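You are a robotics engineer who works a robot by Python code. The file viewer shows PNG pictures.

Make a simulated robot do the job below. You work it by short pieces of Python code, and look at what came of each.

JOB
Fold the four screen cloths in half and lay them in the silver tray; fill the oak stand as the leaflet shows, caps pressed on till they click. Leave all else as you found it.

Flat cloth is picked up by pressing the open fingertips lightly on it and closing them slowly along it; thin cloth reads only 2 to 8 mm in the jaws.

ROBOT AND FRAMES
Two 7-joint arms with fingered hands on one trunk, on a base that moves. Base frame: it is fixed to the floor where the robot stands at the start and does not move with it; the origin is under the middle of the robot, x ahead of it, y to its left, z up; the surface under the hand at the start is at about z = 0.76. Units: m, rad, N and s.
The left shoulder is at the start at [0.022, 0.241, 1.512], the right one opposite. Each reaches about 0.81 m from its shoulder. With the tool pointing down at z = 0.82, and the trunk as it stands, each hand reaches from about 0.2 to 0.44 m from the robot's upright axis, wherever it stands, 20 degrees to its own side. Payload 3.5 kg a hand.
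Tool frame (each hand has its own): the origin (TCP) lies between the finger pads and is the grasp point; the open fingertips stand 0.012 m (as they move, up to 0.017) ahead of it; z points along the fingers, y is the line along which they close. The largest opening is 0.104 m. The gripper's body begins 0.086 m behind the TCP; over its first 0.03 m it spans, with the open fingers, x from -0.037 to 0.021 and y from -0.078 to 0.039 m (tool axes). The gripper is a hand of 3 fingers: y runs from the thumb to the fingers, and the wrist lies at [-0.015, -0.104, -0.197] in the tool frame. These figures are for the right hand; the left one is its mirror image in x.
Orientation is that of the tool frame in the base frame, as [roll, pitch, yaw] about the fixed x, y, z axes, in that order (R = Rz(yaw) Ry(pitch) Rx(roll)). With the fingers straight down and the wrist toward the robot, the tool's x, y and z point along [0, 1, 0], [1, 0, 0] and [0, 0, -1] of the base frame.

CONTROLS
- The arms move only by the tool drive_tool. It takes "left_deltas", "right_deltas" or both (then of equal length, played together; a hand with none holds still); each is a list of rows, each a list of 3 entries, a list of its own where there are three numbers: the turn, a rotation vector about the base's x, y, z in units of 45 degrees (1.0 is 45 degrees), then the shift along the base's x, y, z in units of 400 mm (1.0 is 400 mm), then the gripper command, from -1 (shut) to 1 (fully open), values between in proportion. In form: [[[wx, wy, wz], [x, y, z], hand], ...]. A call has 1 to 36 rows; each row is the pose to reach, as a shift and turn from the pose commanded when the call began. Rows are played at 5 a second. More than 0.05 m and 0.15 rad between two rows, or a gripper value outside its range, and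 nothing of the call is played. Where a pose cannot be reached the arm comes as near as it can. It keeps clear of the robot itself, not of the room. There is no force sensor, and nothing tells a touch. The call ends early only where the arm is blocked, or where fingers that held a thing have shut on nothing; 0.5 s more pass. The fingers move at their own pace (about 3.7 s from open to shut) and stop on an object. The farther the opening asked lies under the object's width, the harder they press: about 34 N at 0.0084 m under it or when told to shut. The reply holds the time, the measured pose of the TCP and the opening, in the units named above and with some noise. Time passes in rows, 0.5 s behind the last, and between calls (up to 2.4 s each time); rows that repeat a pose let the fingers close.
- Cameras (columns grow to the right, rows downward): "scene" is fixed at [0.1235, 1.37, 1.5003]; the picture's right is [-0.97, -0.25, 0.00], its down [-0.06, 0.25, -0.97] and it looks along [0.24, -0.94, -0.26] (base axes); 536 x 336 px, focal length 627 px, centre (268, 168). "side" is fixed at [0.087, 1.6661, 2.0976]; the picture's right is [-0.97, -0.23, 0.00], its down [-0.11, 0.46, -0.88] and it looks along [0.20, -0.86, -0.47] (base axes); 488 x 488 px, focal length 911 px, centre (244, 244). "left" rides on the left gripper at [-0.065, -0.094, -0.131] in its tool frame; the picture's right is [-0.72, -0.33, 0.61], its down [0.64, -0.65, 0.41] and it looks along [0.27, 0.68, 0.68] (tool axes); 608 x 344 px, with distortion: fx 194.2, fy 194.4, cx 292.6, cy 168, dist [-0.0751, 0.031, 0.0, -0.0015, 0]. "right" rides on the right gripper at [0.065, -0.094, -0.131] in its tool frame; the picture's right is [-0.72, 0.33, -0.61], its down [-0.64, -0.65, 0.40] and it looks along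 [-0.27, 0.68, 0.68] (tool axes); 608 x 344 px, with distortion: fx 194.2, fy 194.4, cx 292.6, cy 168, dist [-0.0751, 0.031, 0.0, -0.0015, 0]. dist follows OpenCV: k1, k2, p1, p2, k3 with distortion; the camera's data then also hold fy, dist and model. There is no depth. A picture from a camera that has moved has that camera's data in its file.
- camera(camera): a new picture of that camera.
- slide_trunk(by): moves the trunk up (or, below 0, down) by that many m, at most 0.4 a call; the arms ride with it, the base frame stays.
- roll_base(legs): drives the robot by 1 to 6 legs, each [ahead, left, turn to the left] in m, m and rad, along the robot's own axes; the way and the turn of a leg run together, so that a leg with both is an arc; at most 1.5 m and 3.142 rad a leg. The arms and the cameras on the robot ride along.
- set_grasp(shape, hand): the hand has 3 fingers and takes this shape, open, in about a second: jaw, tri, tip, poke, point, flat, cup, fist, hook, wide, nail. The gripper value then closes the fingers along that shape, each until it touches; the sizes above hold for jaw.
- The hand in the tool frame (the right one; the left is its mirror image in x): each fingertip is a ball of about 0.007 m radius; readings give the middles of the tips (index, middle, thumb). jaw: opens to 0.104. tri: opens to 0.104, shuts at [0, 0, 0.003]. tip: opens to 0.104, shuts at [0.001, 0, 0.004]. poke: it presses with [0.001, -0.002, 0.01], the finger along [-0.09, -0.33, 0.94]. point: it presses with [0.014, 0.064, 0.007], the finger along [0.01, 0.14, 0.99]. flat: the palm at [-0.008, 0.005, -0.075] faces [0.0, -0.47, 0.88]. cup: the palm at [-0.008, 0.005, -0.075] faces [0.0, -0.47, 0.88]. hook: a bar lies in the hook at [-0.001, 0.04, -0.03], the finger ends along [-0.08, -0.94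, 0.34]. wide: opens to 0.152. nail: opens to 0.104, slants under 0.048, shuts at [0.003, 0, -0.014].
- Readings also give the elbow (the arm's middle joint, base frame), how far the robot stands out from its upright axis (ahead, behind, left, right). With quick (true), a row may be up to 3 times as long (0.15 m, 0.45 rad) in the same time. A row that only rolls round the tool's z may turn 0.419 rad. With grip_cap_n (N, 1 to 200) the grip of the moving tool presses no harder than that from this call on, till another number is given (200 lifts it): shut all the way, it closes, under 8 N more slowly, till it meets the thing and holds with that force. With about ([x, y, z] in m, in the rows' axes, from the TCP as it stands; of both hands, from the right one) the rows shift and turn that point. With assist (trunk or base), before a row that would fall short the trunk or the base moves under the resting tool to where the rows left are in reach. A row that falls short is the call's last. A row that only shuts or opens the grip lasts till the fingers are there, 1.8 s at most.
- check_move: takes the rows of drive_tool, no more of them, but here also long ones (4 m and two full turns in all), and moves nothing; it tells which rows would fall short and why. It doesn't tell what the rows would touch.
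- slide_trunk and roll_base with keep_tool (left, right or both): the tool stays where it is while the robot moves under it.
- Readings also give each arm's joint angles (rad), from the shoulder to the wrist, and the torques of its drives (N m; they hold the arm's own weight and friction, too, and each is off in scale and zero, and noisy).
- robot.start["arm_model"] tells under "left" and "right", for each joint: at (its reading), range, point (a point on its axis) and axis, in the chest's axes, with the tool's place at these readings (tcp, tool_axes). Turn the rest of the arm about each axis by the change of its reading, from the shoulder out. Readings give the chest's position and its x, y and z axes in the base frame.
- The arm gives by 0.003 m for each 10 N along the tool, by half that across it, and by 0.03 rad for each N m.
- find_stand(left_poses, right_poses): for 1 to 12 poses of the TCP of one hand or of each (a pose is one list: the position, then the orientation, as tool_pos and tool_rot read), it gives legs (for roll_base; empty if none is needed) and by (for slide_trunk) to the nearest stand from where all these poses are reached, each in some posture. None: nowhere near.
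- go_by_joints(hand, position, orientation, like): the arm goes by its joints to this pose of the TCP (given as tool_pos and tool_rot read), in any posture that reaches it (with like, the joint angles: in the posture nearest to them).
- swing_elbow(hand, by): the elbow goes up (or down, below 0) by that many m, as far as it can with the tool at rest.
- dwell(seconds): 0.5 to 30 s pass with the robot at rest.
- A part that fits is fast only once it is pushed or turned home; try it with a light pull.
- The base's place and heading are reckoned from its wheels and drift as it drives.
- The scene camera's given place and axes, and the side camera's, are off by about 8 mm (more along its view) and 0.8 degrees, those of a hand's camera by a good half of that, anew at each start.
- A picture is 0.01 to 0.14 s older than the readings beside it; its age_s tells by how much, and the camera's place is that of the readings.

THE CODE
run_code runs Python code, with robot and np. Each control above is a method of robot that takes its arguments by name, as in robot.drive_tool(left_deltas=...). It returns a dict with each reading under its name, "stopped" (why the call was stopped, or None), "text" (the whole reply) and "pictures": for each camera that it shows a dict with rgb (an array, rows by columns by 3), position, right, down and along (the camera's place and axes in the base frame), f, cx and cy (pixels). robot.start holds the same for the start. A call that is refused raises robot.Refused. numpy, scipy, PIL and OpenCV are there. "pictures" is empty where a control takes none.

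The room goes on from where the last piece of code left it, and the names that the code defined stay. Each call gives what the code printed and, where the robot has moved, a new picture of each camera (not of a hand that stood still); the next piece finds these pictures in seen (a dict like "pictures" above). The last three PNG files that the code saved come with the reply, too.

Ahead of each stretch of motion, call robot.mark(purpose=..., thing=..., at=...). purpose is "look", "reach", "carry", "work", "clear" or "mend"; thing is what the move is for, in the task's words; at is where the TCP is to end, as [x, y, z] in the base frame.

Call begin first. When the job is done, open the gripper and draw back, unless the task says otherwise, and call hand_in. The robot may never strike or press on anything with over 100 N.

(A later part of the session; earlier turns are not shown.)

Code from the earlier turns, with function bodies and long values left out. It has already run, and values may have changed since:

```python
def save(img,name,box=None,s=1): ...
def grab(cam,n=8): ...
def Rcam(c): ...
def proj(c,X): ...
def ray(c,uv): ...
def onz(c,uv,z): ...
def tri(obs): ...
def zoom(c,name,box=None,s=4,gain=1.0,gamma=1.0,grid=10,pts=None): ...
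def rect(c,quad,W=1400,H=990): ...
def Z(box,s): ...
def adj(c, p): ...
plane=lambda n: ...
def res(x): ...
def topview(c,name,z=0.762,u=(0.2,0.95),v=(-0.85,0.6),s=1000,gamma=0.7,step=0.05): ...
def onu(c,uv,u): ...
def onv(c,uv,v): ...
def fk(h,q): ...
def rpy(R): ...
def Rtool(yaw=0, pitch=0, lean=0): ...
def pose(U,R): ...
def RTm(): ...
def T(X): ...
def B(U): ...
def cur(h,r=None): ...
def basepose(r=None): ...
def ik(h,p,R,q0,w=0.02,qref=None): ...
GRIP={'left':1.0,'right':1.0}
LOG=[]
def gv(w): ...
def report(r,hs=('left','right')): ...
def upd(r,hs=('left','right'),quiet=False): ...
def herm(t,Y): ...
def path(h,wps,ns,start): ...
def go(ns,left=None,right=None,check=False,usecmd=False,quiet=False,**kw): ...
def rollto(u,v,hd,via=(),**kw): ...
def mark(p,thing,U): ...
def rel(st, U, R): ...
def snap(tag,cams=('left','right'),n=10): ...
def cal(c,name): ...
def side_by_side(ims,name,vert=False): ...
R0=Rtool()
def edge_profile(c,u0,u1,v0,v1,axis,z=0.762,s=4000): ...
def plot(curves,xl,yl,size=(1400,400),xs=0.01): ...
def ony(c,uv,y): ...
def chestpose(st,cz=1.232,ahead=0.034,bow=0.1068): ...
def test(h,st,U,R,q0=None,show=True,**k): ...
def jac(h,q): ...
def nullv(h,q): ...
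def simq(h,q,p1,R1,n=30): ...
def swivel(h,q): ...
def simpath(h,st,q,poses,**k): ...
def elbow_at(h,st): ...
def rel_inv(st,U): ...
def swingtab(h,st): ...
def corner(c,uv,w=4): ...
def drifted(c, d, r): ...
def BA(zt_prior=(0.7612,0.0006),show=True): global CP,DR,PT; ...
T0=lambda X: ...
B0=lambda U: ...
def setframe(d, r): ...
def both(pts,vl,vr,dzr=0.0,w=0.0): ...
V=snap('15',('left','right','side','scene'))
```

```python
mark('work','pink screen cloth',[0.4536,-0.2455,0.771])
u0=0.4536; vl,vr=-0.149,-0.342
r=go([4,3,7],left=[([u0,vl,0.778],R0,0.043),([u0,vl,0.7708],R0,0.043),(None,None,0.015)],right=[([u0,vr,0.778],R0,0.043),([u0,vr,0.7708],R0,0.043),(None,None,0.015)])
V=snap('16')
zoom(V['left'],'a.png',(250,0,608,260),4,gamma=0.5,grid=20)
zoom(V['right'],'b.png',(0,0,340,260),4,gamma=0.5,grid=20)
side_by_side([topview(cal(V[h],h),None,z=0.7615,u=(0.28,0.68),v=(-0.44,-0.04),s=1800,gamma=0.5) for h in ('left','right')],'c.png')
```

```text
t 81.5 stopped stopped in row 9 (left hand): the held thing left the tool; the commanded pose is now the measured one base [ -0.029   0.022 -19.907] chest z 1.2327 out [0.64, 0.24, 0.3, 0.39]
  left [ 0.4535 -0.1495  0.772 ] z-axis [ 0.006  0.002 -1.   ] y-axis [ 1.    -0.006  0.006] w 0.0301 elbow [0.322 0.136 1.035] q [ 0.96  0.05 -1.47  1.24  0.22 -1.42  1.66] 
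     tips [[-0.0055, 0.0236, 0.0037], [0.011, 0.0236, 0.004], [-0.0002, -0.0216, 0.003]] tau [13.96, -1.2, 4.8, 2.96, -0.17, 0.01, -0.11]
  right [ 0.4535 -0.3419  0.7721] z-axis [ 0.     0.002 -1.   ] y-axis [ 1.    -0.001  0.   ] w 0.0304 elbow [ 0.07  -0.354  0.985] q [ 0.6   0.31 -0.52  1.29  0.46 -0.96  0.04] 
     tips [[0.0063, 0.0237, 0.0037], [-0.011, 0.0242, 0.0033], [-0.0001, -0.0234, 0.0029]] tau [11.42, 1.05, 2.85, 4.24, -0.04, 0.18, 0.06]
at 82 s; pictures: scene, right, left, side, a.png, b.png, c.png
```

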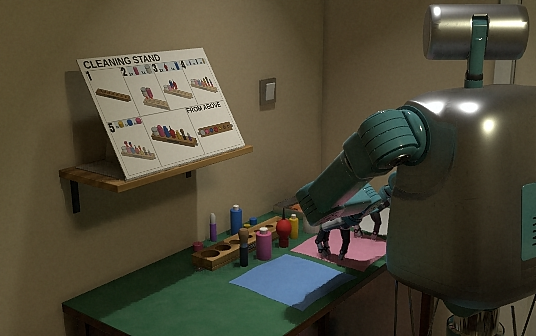

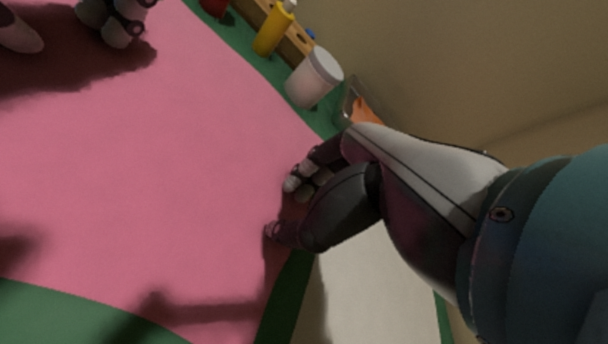

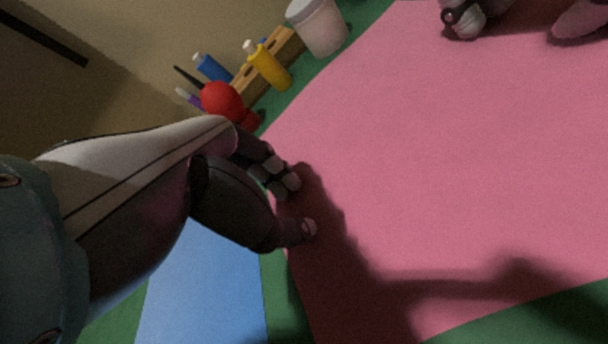

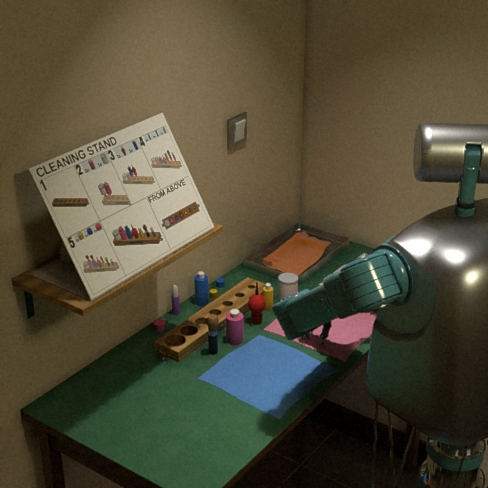

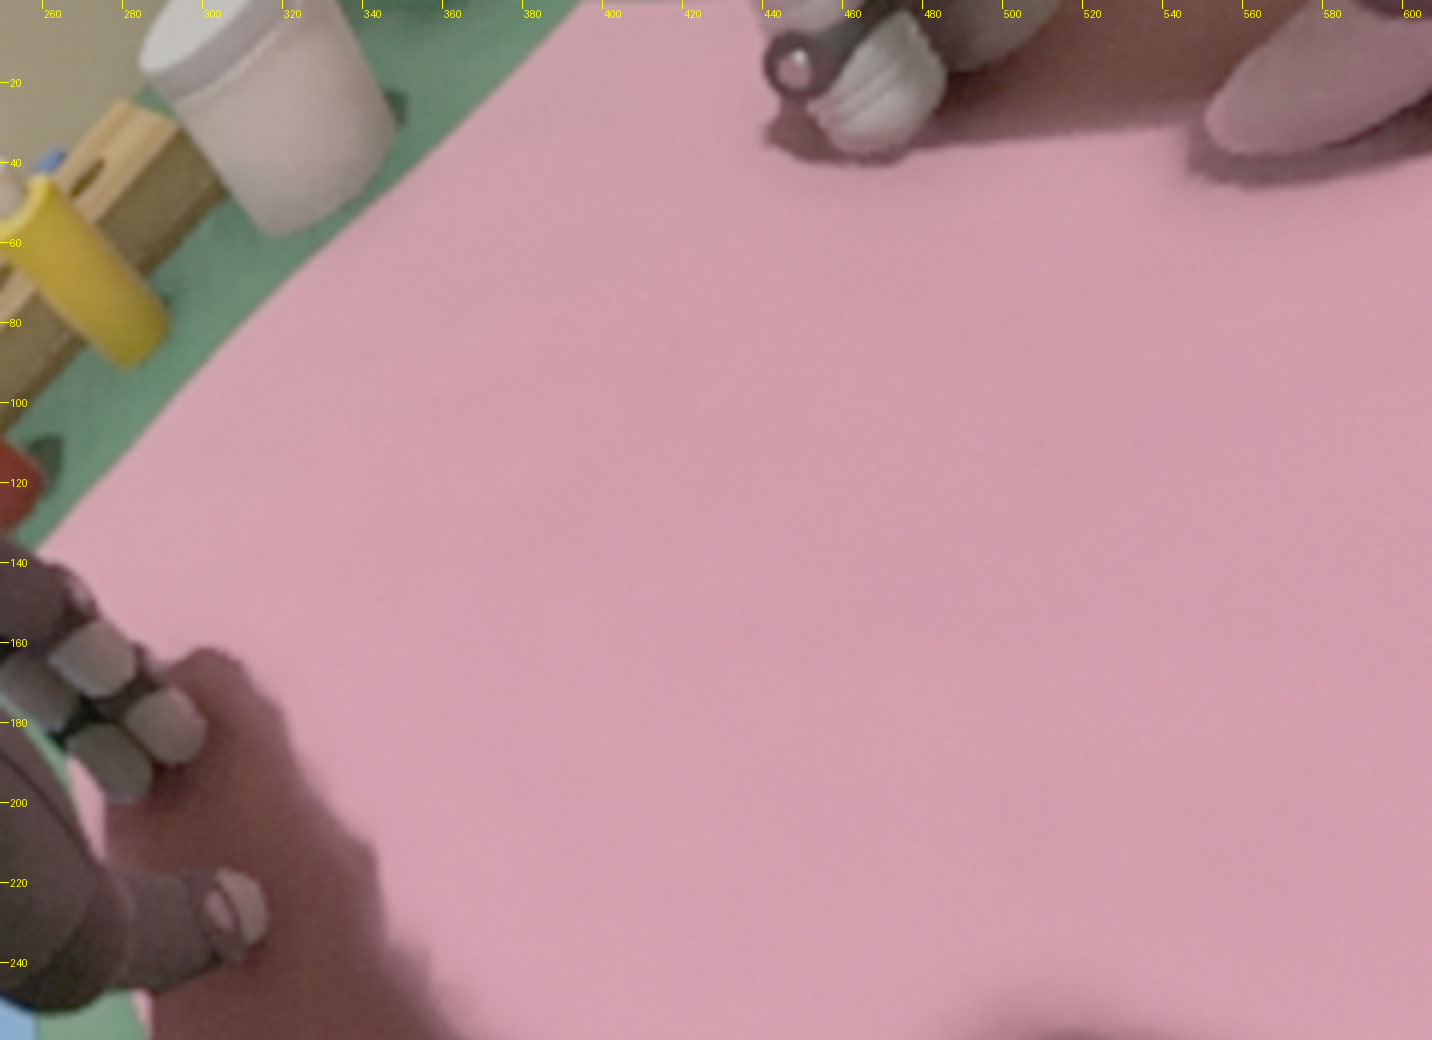

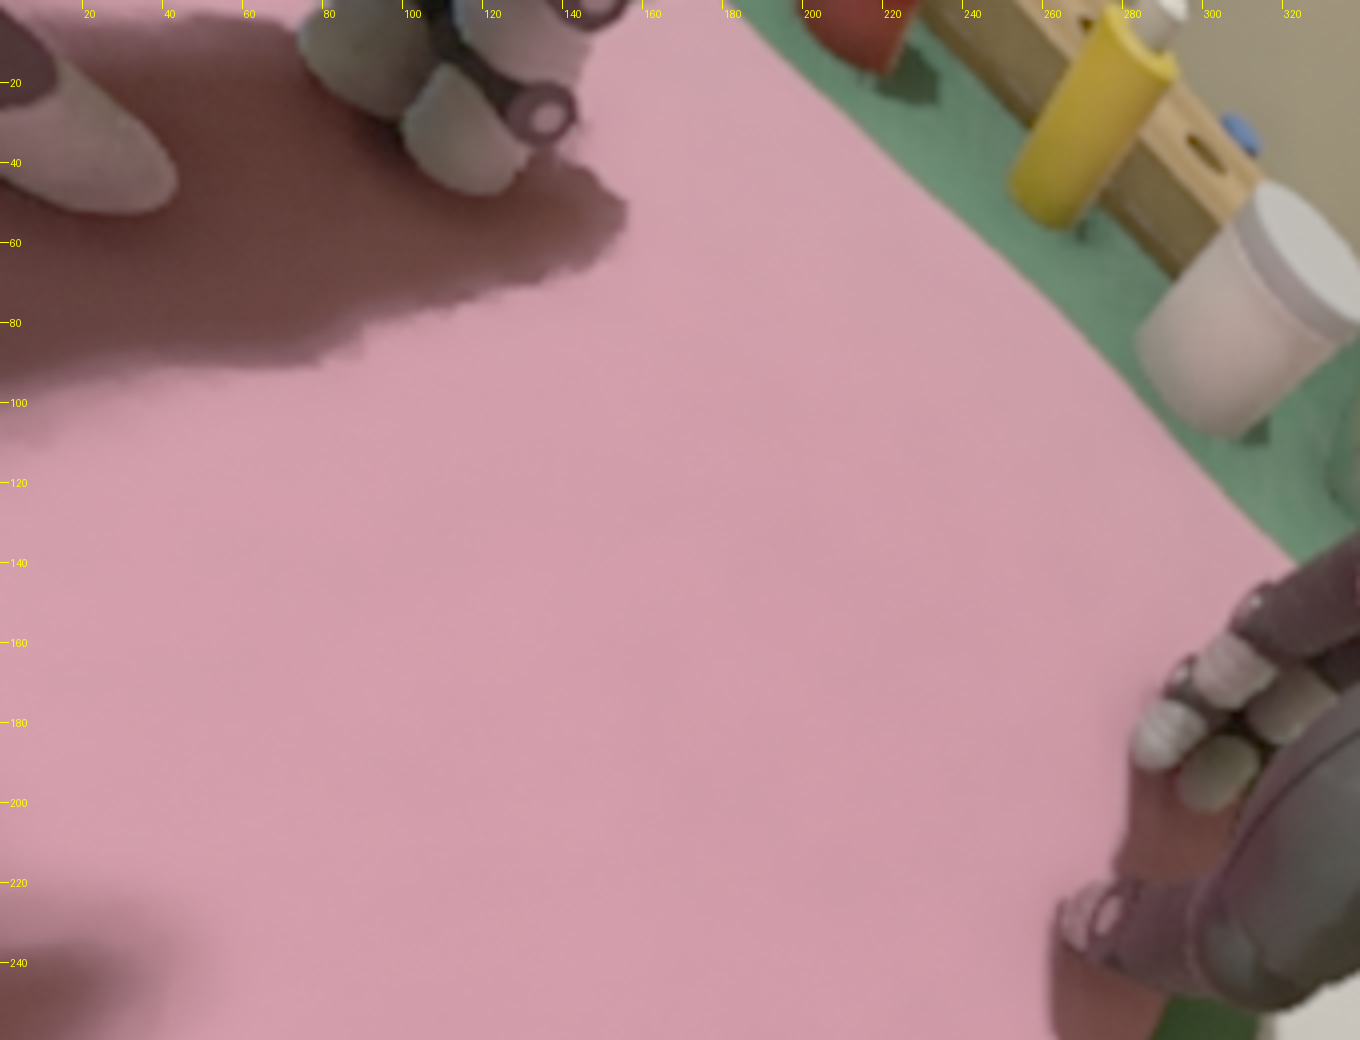

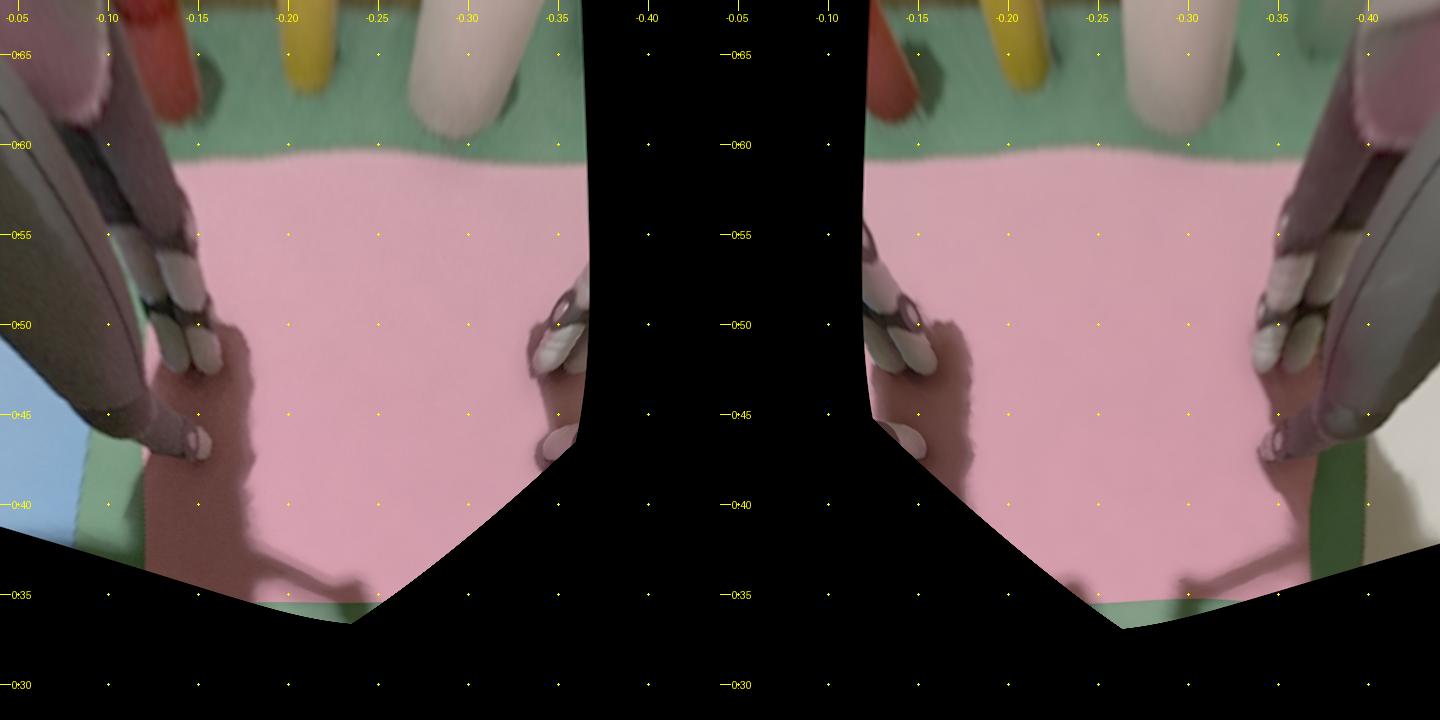

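```python
GRIP['left']=GRIP['right']=gv(0.030)
r=go([2,5],left=[([u0,vl,0.7695],R0,0.029),(None,None,0.013)],right=[([u0,vr,0.7695],R0,0.029),(None,None,0.013)])
V=snap('17')
zoom(V['left'],'a.png',(250,0,608,260),4,gamma=0.5,grid=20)
zoom(V['right'],'b.png',(0,0,340,260),4,gamma=0.5,grid=20)
side_by_side([topview(cal(V[h],h),None,z=0.7615,u=(0.28,0.68),v=(-0.44,-0.04),s=1800,gamma=0.5) for h in ('left','right')],'c.png')
```

```text
t 84.5 stopped None base [ -0.029   0.022 -19.907] chest z 1.2327 out [0.63, 0.24, 0.3, 0.39]
  left [ 0.4535 -0.1489  0.7712] z-axis [ 0.002 -0.003 -1.   ] y-axis [1.    0.002 0.002] w 0.0121 elbow [0.321 0.137 1.034] q [ 0.96  0.05 -1.46  1.23  0.22 -1.42  1.66] 
     tips [[-0.006, 0.0106, 0.003], [0.0107, 0.012, 0.0031], [0.0, -0.01, 0.0026]] tau [12.81, -1.01, 4.3, 2.78, -0.03, 0.01, -0.02]
  right [ 0.4537 -0.3417  0.7716] z-axis [ 0.002 -0.    -1.   ] y-axis [ 1.    -0.     0.002] w 0.0112 elbow [ 0.07  -0.353  0.985] q [ 0.6   0.31 -0.52  1.29  0.46 -0.96  0.04] 
     tips [[0.0051, 0.0109, 0.0034], [-0.0111, 0.0132, 0.0031], [-0.0002, -0.0101, 0.0023]] tau [9.67, 1.8, 2.55, 4.22, 0.04, 0.06, 0.07]
at 85 s; pictures: scene, right, left, side, a.png, b.png, c.png
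```

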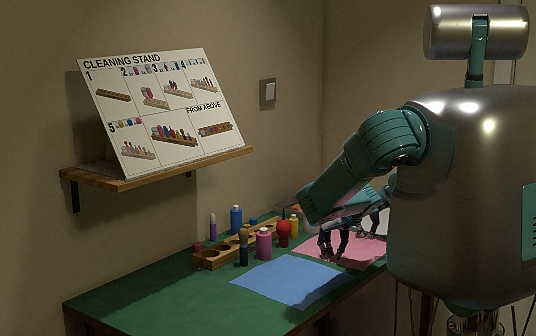

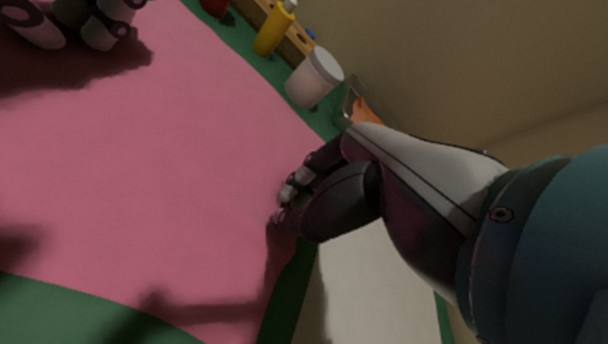

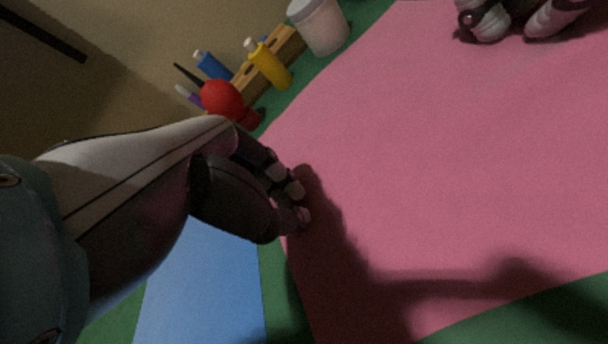

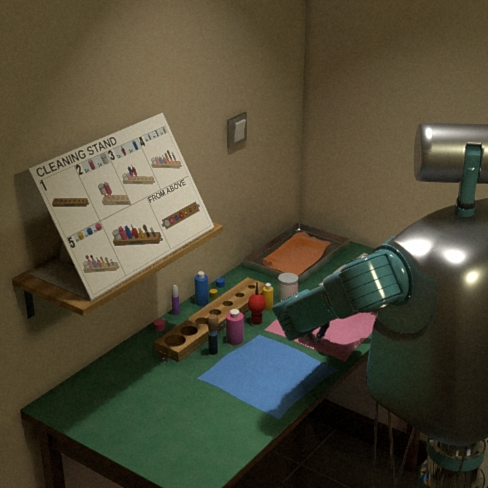

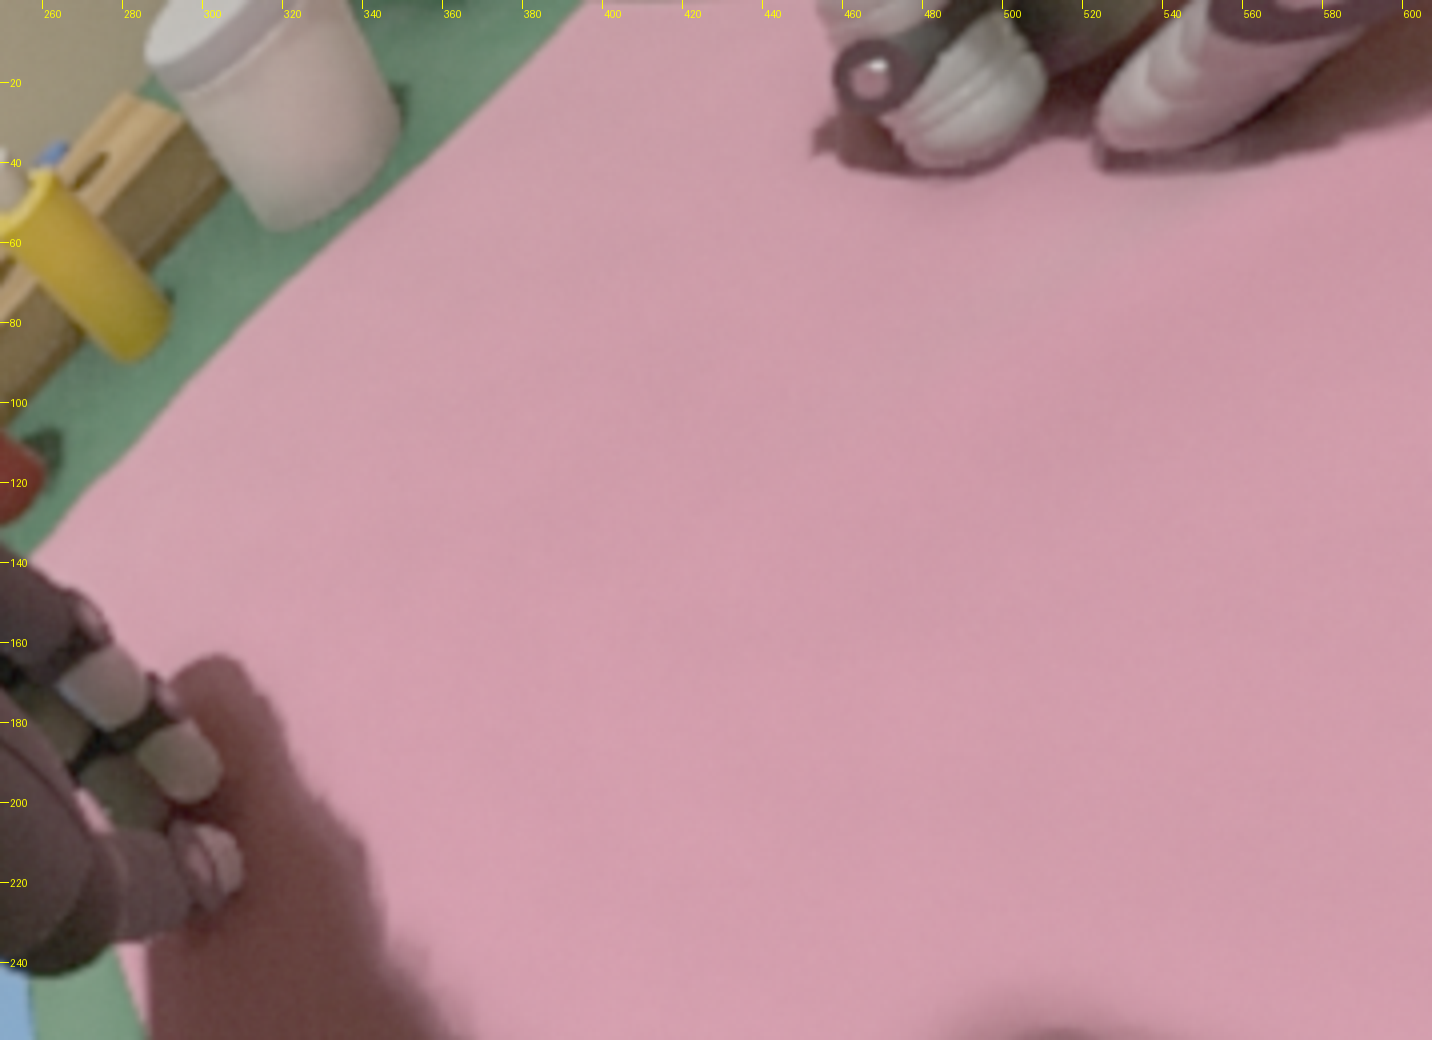

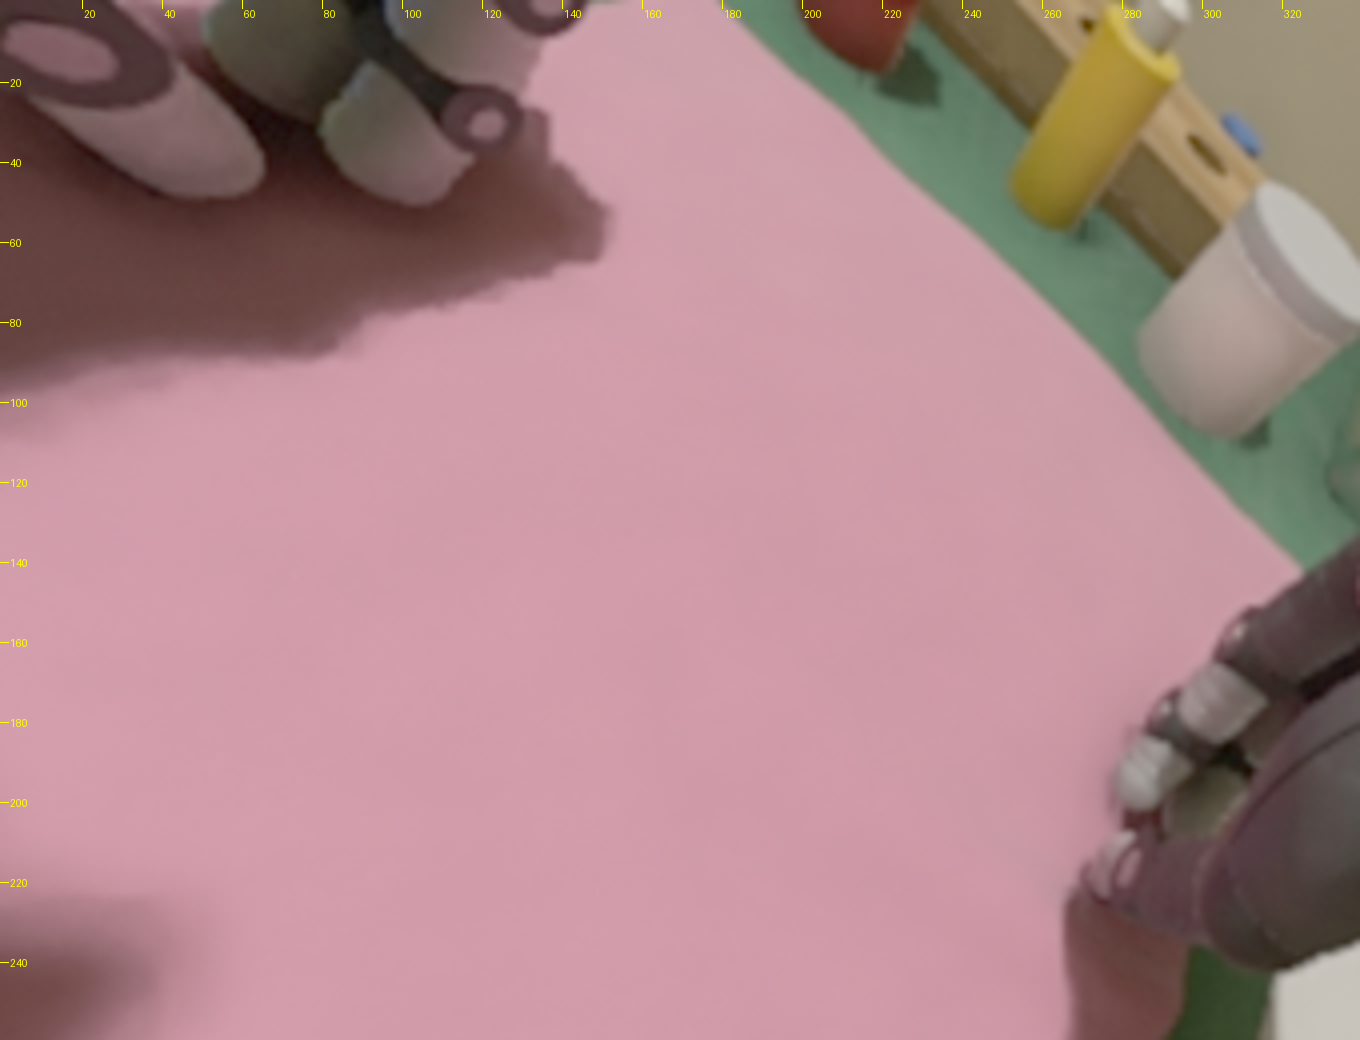

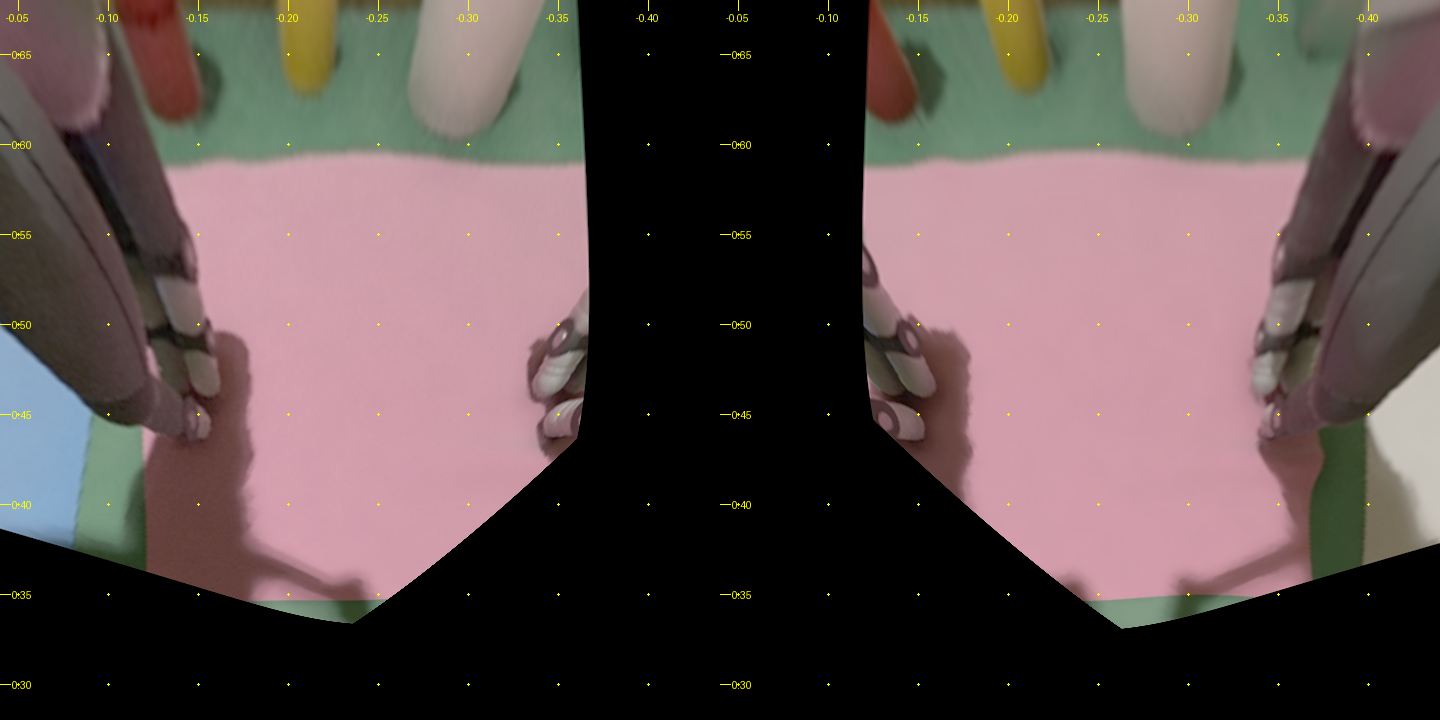

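```python
mark('mend','pink screen cloth',[0.468,-0.2455,0.770])
u0=0.468
r=go([2,12,2],left=[([u0-0.01,vl,0.779],R0,0.018),([u0,vl,0.779],R0,0.085),(None,None,0.085)],right=[([u0-0.01,vr,0.779],R0,0.018),([u0,vr,0.779],R0,0.085),(None,None,0.085)])
mark('work','pink screen cloth',[0.468,-0.2455,0.770])
def gather(u0,vl,vr,z,w0,w1,rate=0.0045):
    # press and close slowly; the call may stop early on a false 'thing left' alarm, then go on
    first=True
    for k in range(4):
        n=max(1,int(round((w0-w1)/rate)))
        r=go([3 if first else 1,n],left=[([u0,vl,z],R0,w0),(None,None,w1)],right=[([u0,vr,z],R0,w0),(None,None,w1)]); first=False
        if r['stopped'] is None or 'left the tool' not in r['stopped']: return r
        w0=min(r['left_gripper_width'],r['right_gripper_width'],w0); GRIP['left']=GRIP['right']=gv(w0)
        if w0<=w1+0.003: return r
    return r
r=gather(u0,vl,vr,0.7698,0.085,0.032)
V=snap('18')
zoom(V['left'],'a.png',(250,0,608,260),4,gamma=0.5,grid=20)
zoom(V['right'],'b.png',(0,0,340,260),4,gamma=0.5,grid=20)
side_by_side([topview(cal(V[h],h),None,z=0.7615,u=(0.28,0.68),v=(-0.44,-0.04),s=1800,gamma=0.5) for h in ('left','right')],'c.png')
```

```text
t 89.6 stopped None base [ -0.029   0.022 -19.907] chest z 1.2326 out [0.66, 0.24, 0.3, 0.38]
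  left [ 0.4683 -0.1491  0.7775] z-axis [-0.004  0.003 -1.   ] y-axis [ 1.     0.002 -0.004] w 0.0853 elbow [0.326 0.135 1.04 ] q [ 0.98  0.05 -1.44  1.2   0.24 -1.4   1.62] 
     tips [[-0.006, 0.0484, 0.0043], [0.0117, 0.0492, 0.0041], [0.0, -0.0503, 0.0034]] tau [15.6, -1.59, 5.2, 3.31, -0.65, 0.03, -0.03]
  right [ 0.468  -0.3424  0.7769] z-axis [-0.002  0.002 -1.   ] y-axis [ 1.    -0.001 -0.002] w 0.0843 elbow [ 0.084 -0.35   0.991] q [ 0.65  0.28 -0.52  1.23  0.47 -0.96  0.03] 
     tips [[0.0054, 0.0486, 0.004], [-0.0113, 0.0487, 0.0038], [-0.0004, -0.0505, 0.0036]] tau [13.03, 1.01, 3.34, 5.65, 0.05, 0.6, 0.07]
t 99.9 stopped stopped in row 13 (right hand): the held thing left the tool; the commanded pose is now the measured one base [ -0.029   0.022 -19.907] chest z 1.2326 out [0.66, 0.24, 0.3, 0.38]
  left [ 0.469  -0.1493  0.771 ] z-axis [ 0.006 -0.004 -1.   ] y-axis [ 1.    -0.006  0.006] w 0.0239 elbow [0.324 0.135 1.037] q [ 0.97  0.05 -1.45  1.19  0.22 -1.38  1.63] 
     tips [[-0.005, 0.0168, 0.0032], [0.011, 0.0205, 0.0033], [-0.0006, -0.0092, 0.0014]] tau [13.32, -1.56, 4.58, 3.15, -0.17, 0.02, -0.07]
  right [ 0.4688 -0.3413  0.7723] z-axis [ 0.002  0.002 -1.   ] y-axis [ 1.    -0.001  0.002] w 0.045 elbow [ 0.085 -0.349  0.991] q [ 0.65  0.28 -0.53  1.21  0.46 -0.94  0.03] 
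     tips [[0.0062, 0.0295, 0.0037], [-0.0113, 0.03, 0.0036], [-0.0003, -0.0309, 0.0032]] tau [12.69, 0.64, 2.99, 4.86, 0.04, 0.41, 0.02]
at 100 s; pictures: scene, right, left, side, a.png, b.png, c.png
```

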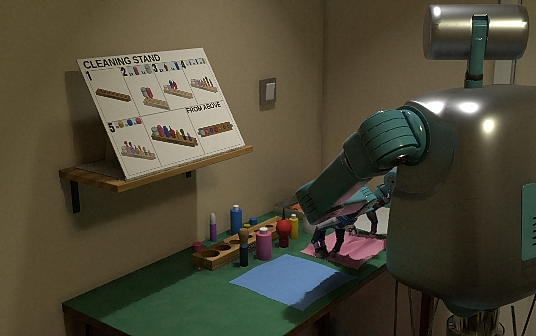

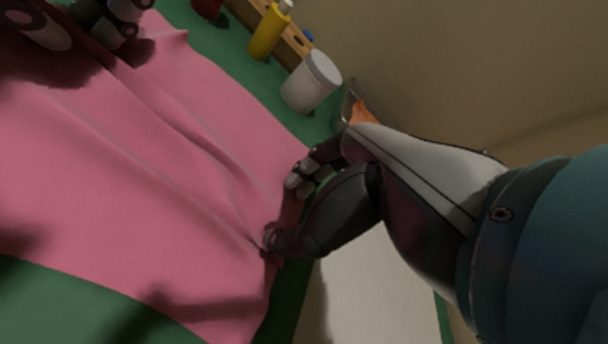

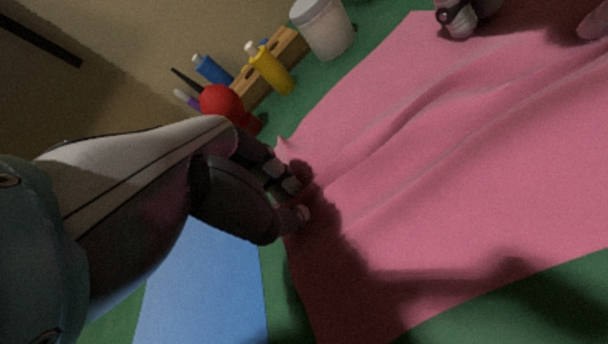

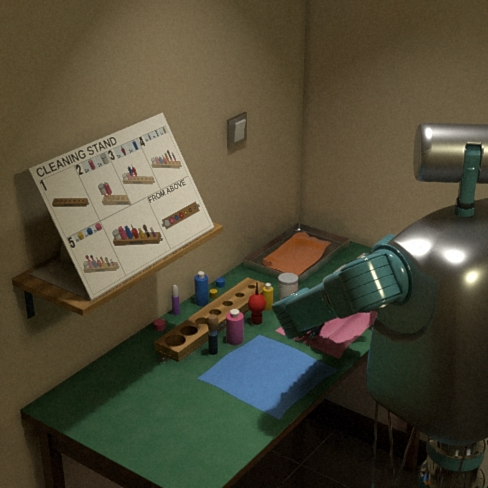

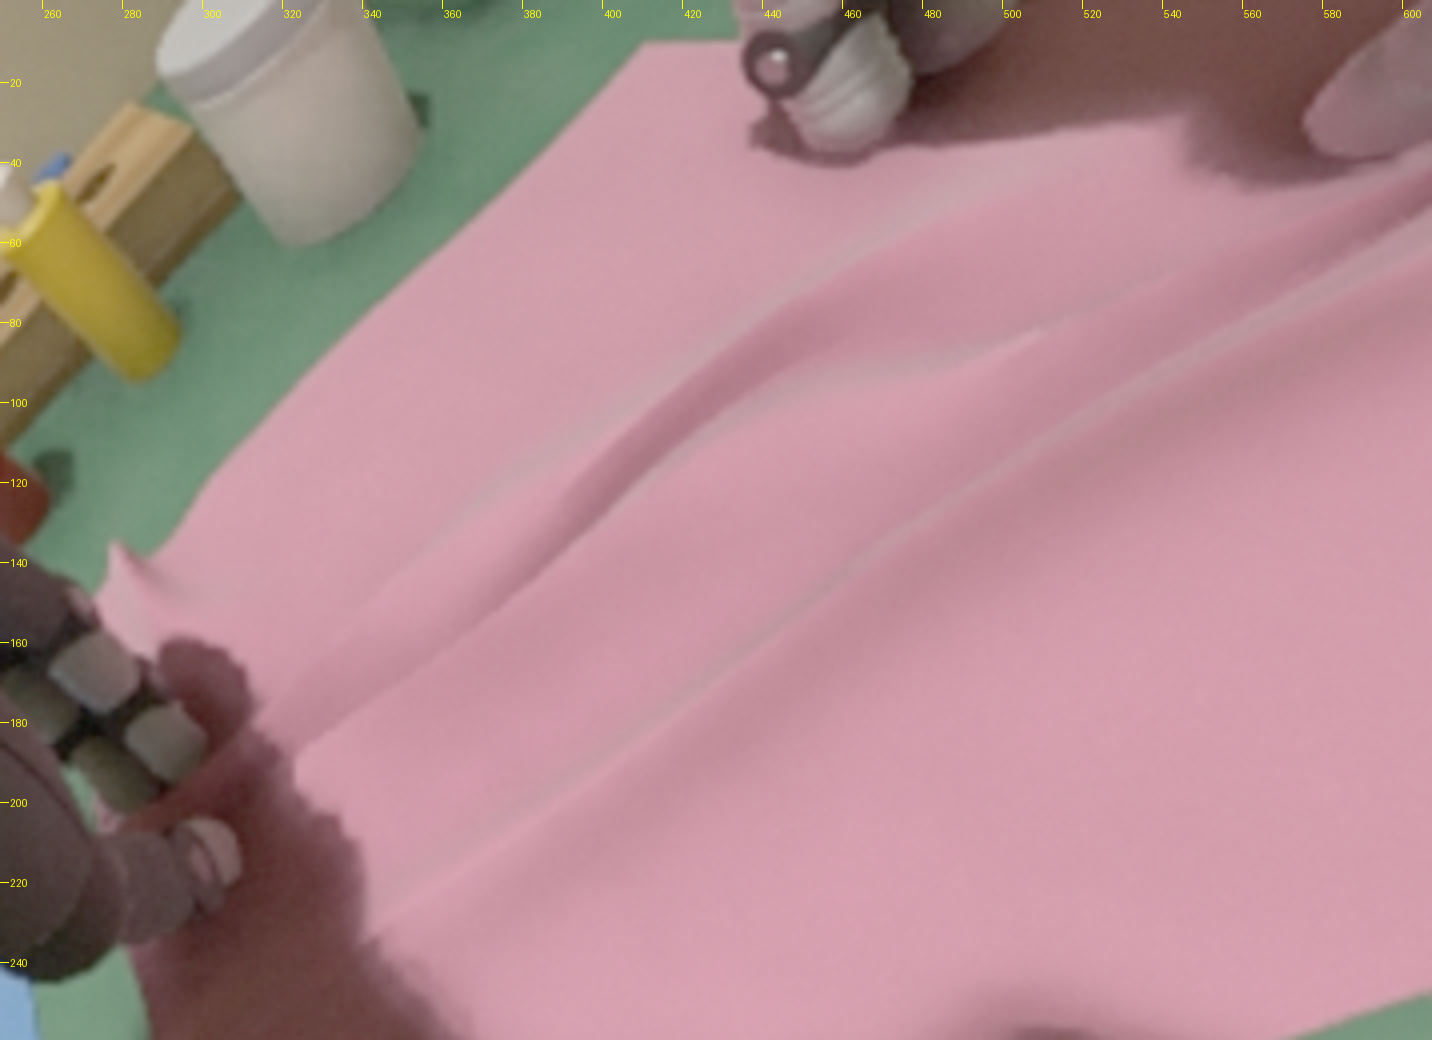

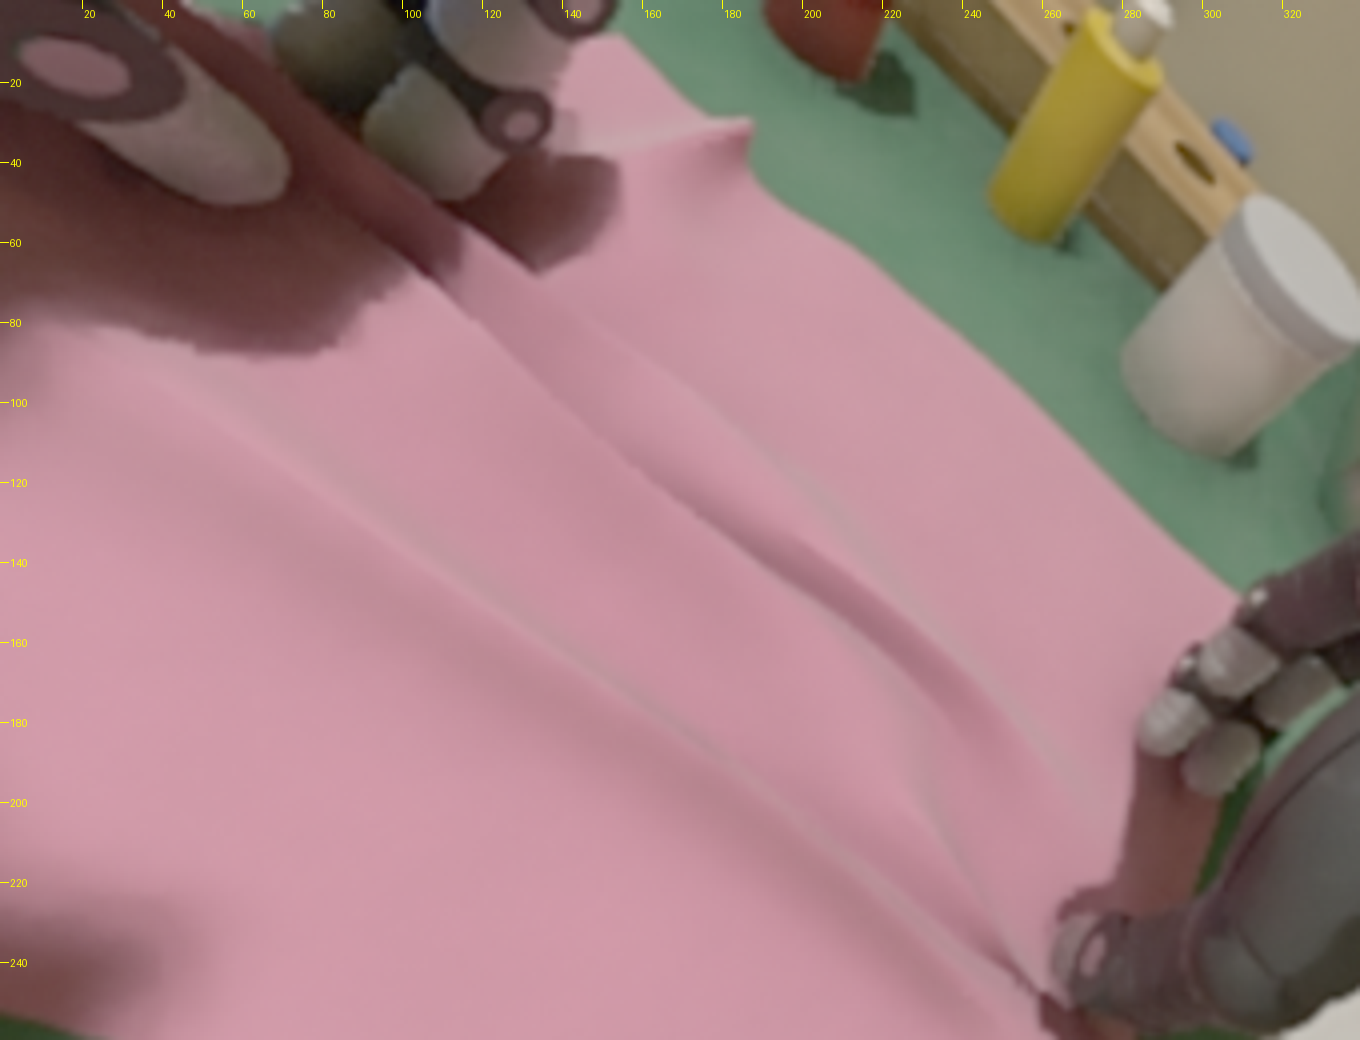

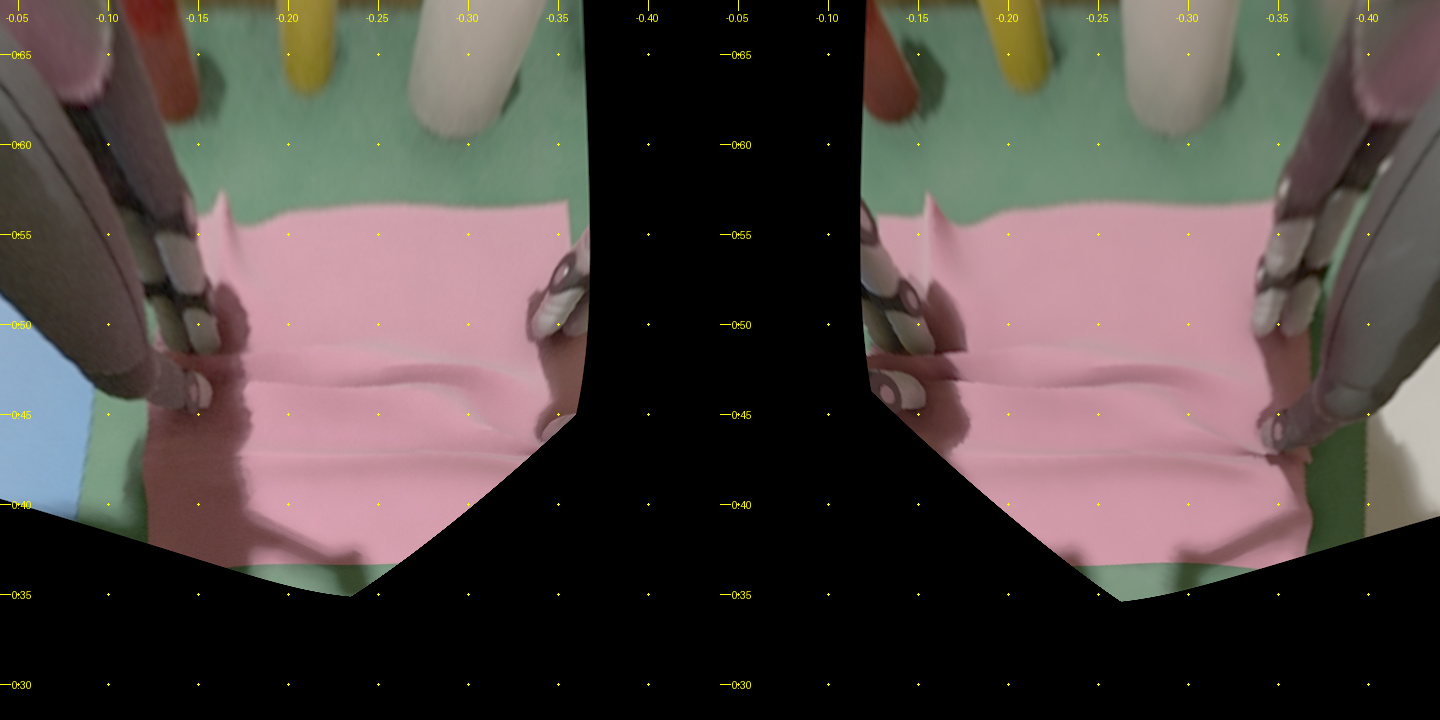

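```python
V=snap('18',('left','right','side','scene'),n=16)
zoom(V['side'],'a.png',(270,290,390,370),11,gamma=0.7)
zoom(V['scene'],'b.png',(290,215,400,280),12,gamma=0.7)
zoom(V['right'],'c.png',(180,140,340,320),7,gamma=0.8,gain=1.5)
for r_ in LOG[-4:]: print(r_['time_s'],r_['stopped'],r_['left_gripper_width'],r_['right_gripper_width'])
```

```text
81.5 stopped in row 9 (left hand): the held thing left the tool; the commanded pose is now the measured one 0.0301 0.0304
84.5 None 0.0121 0.0112
89.6 None 0.0853 0.0843
99.9 stopped in row 13 (right hand): the held thing left the tool; the commanded pose is now the measured one 0.0239 0.045
at 100 s; pictures: a.png, b.png, c.png
```

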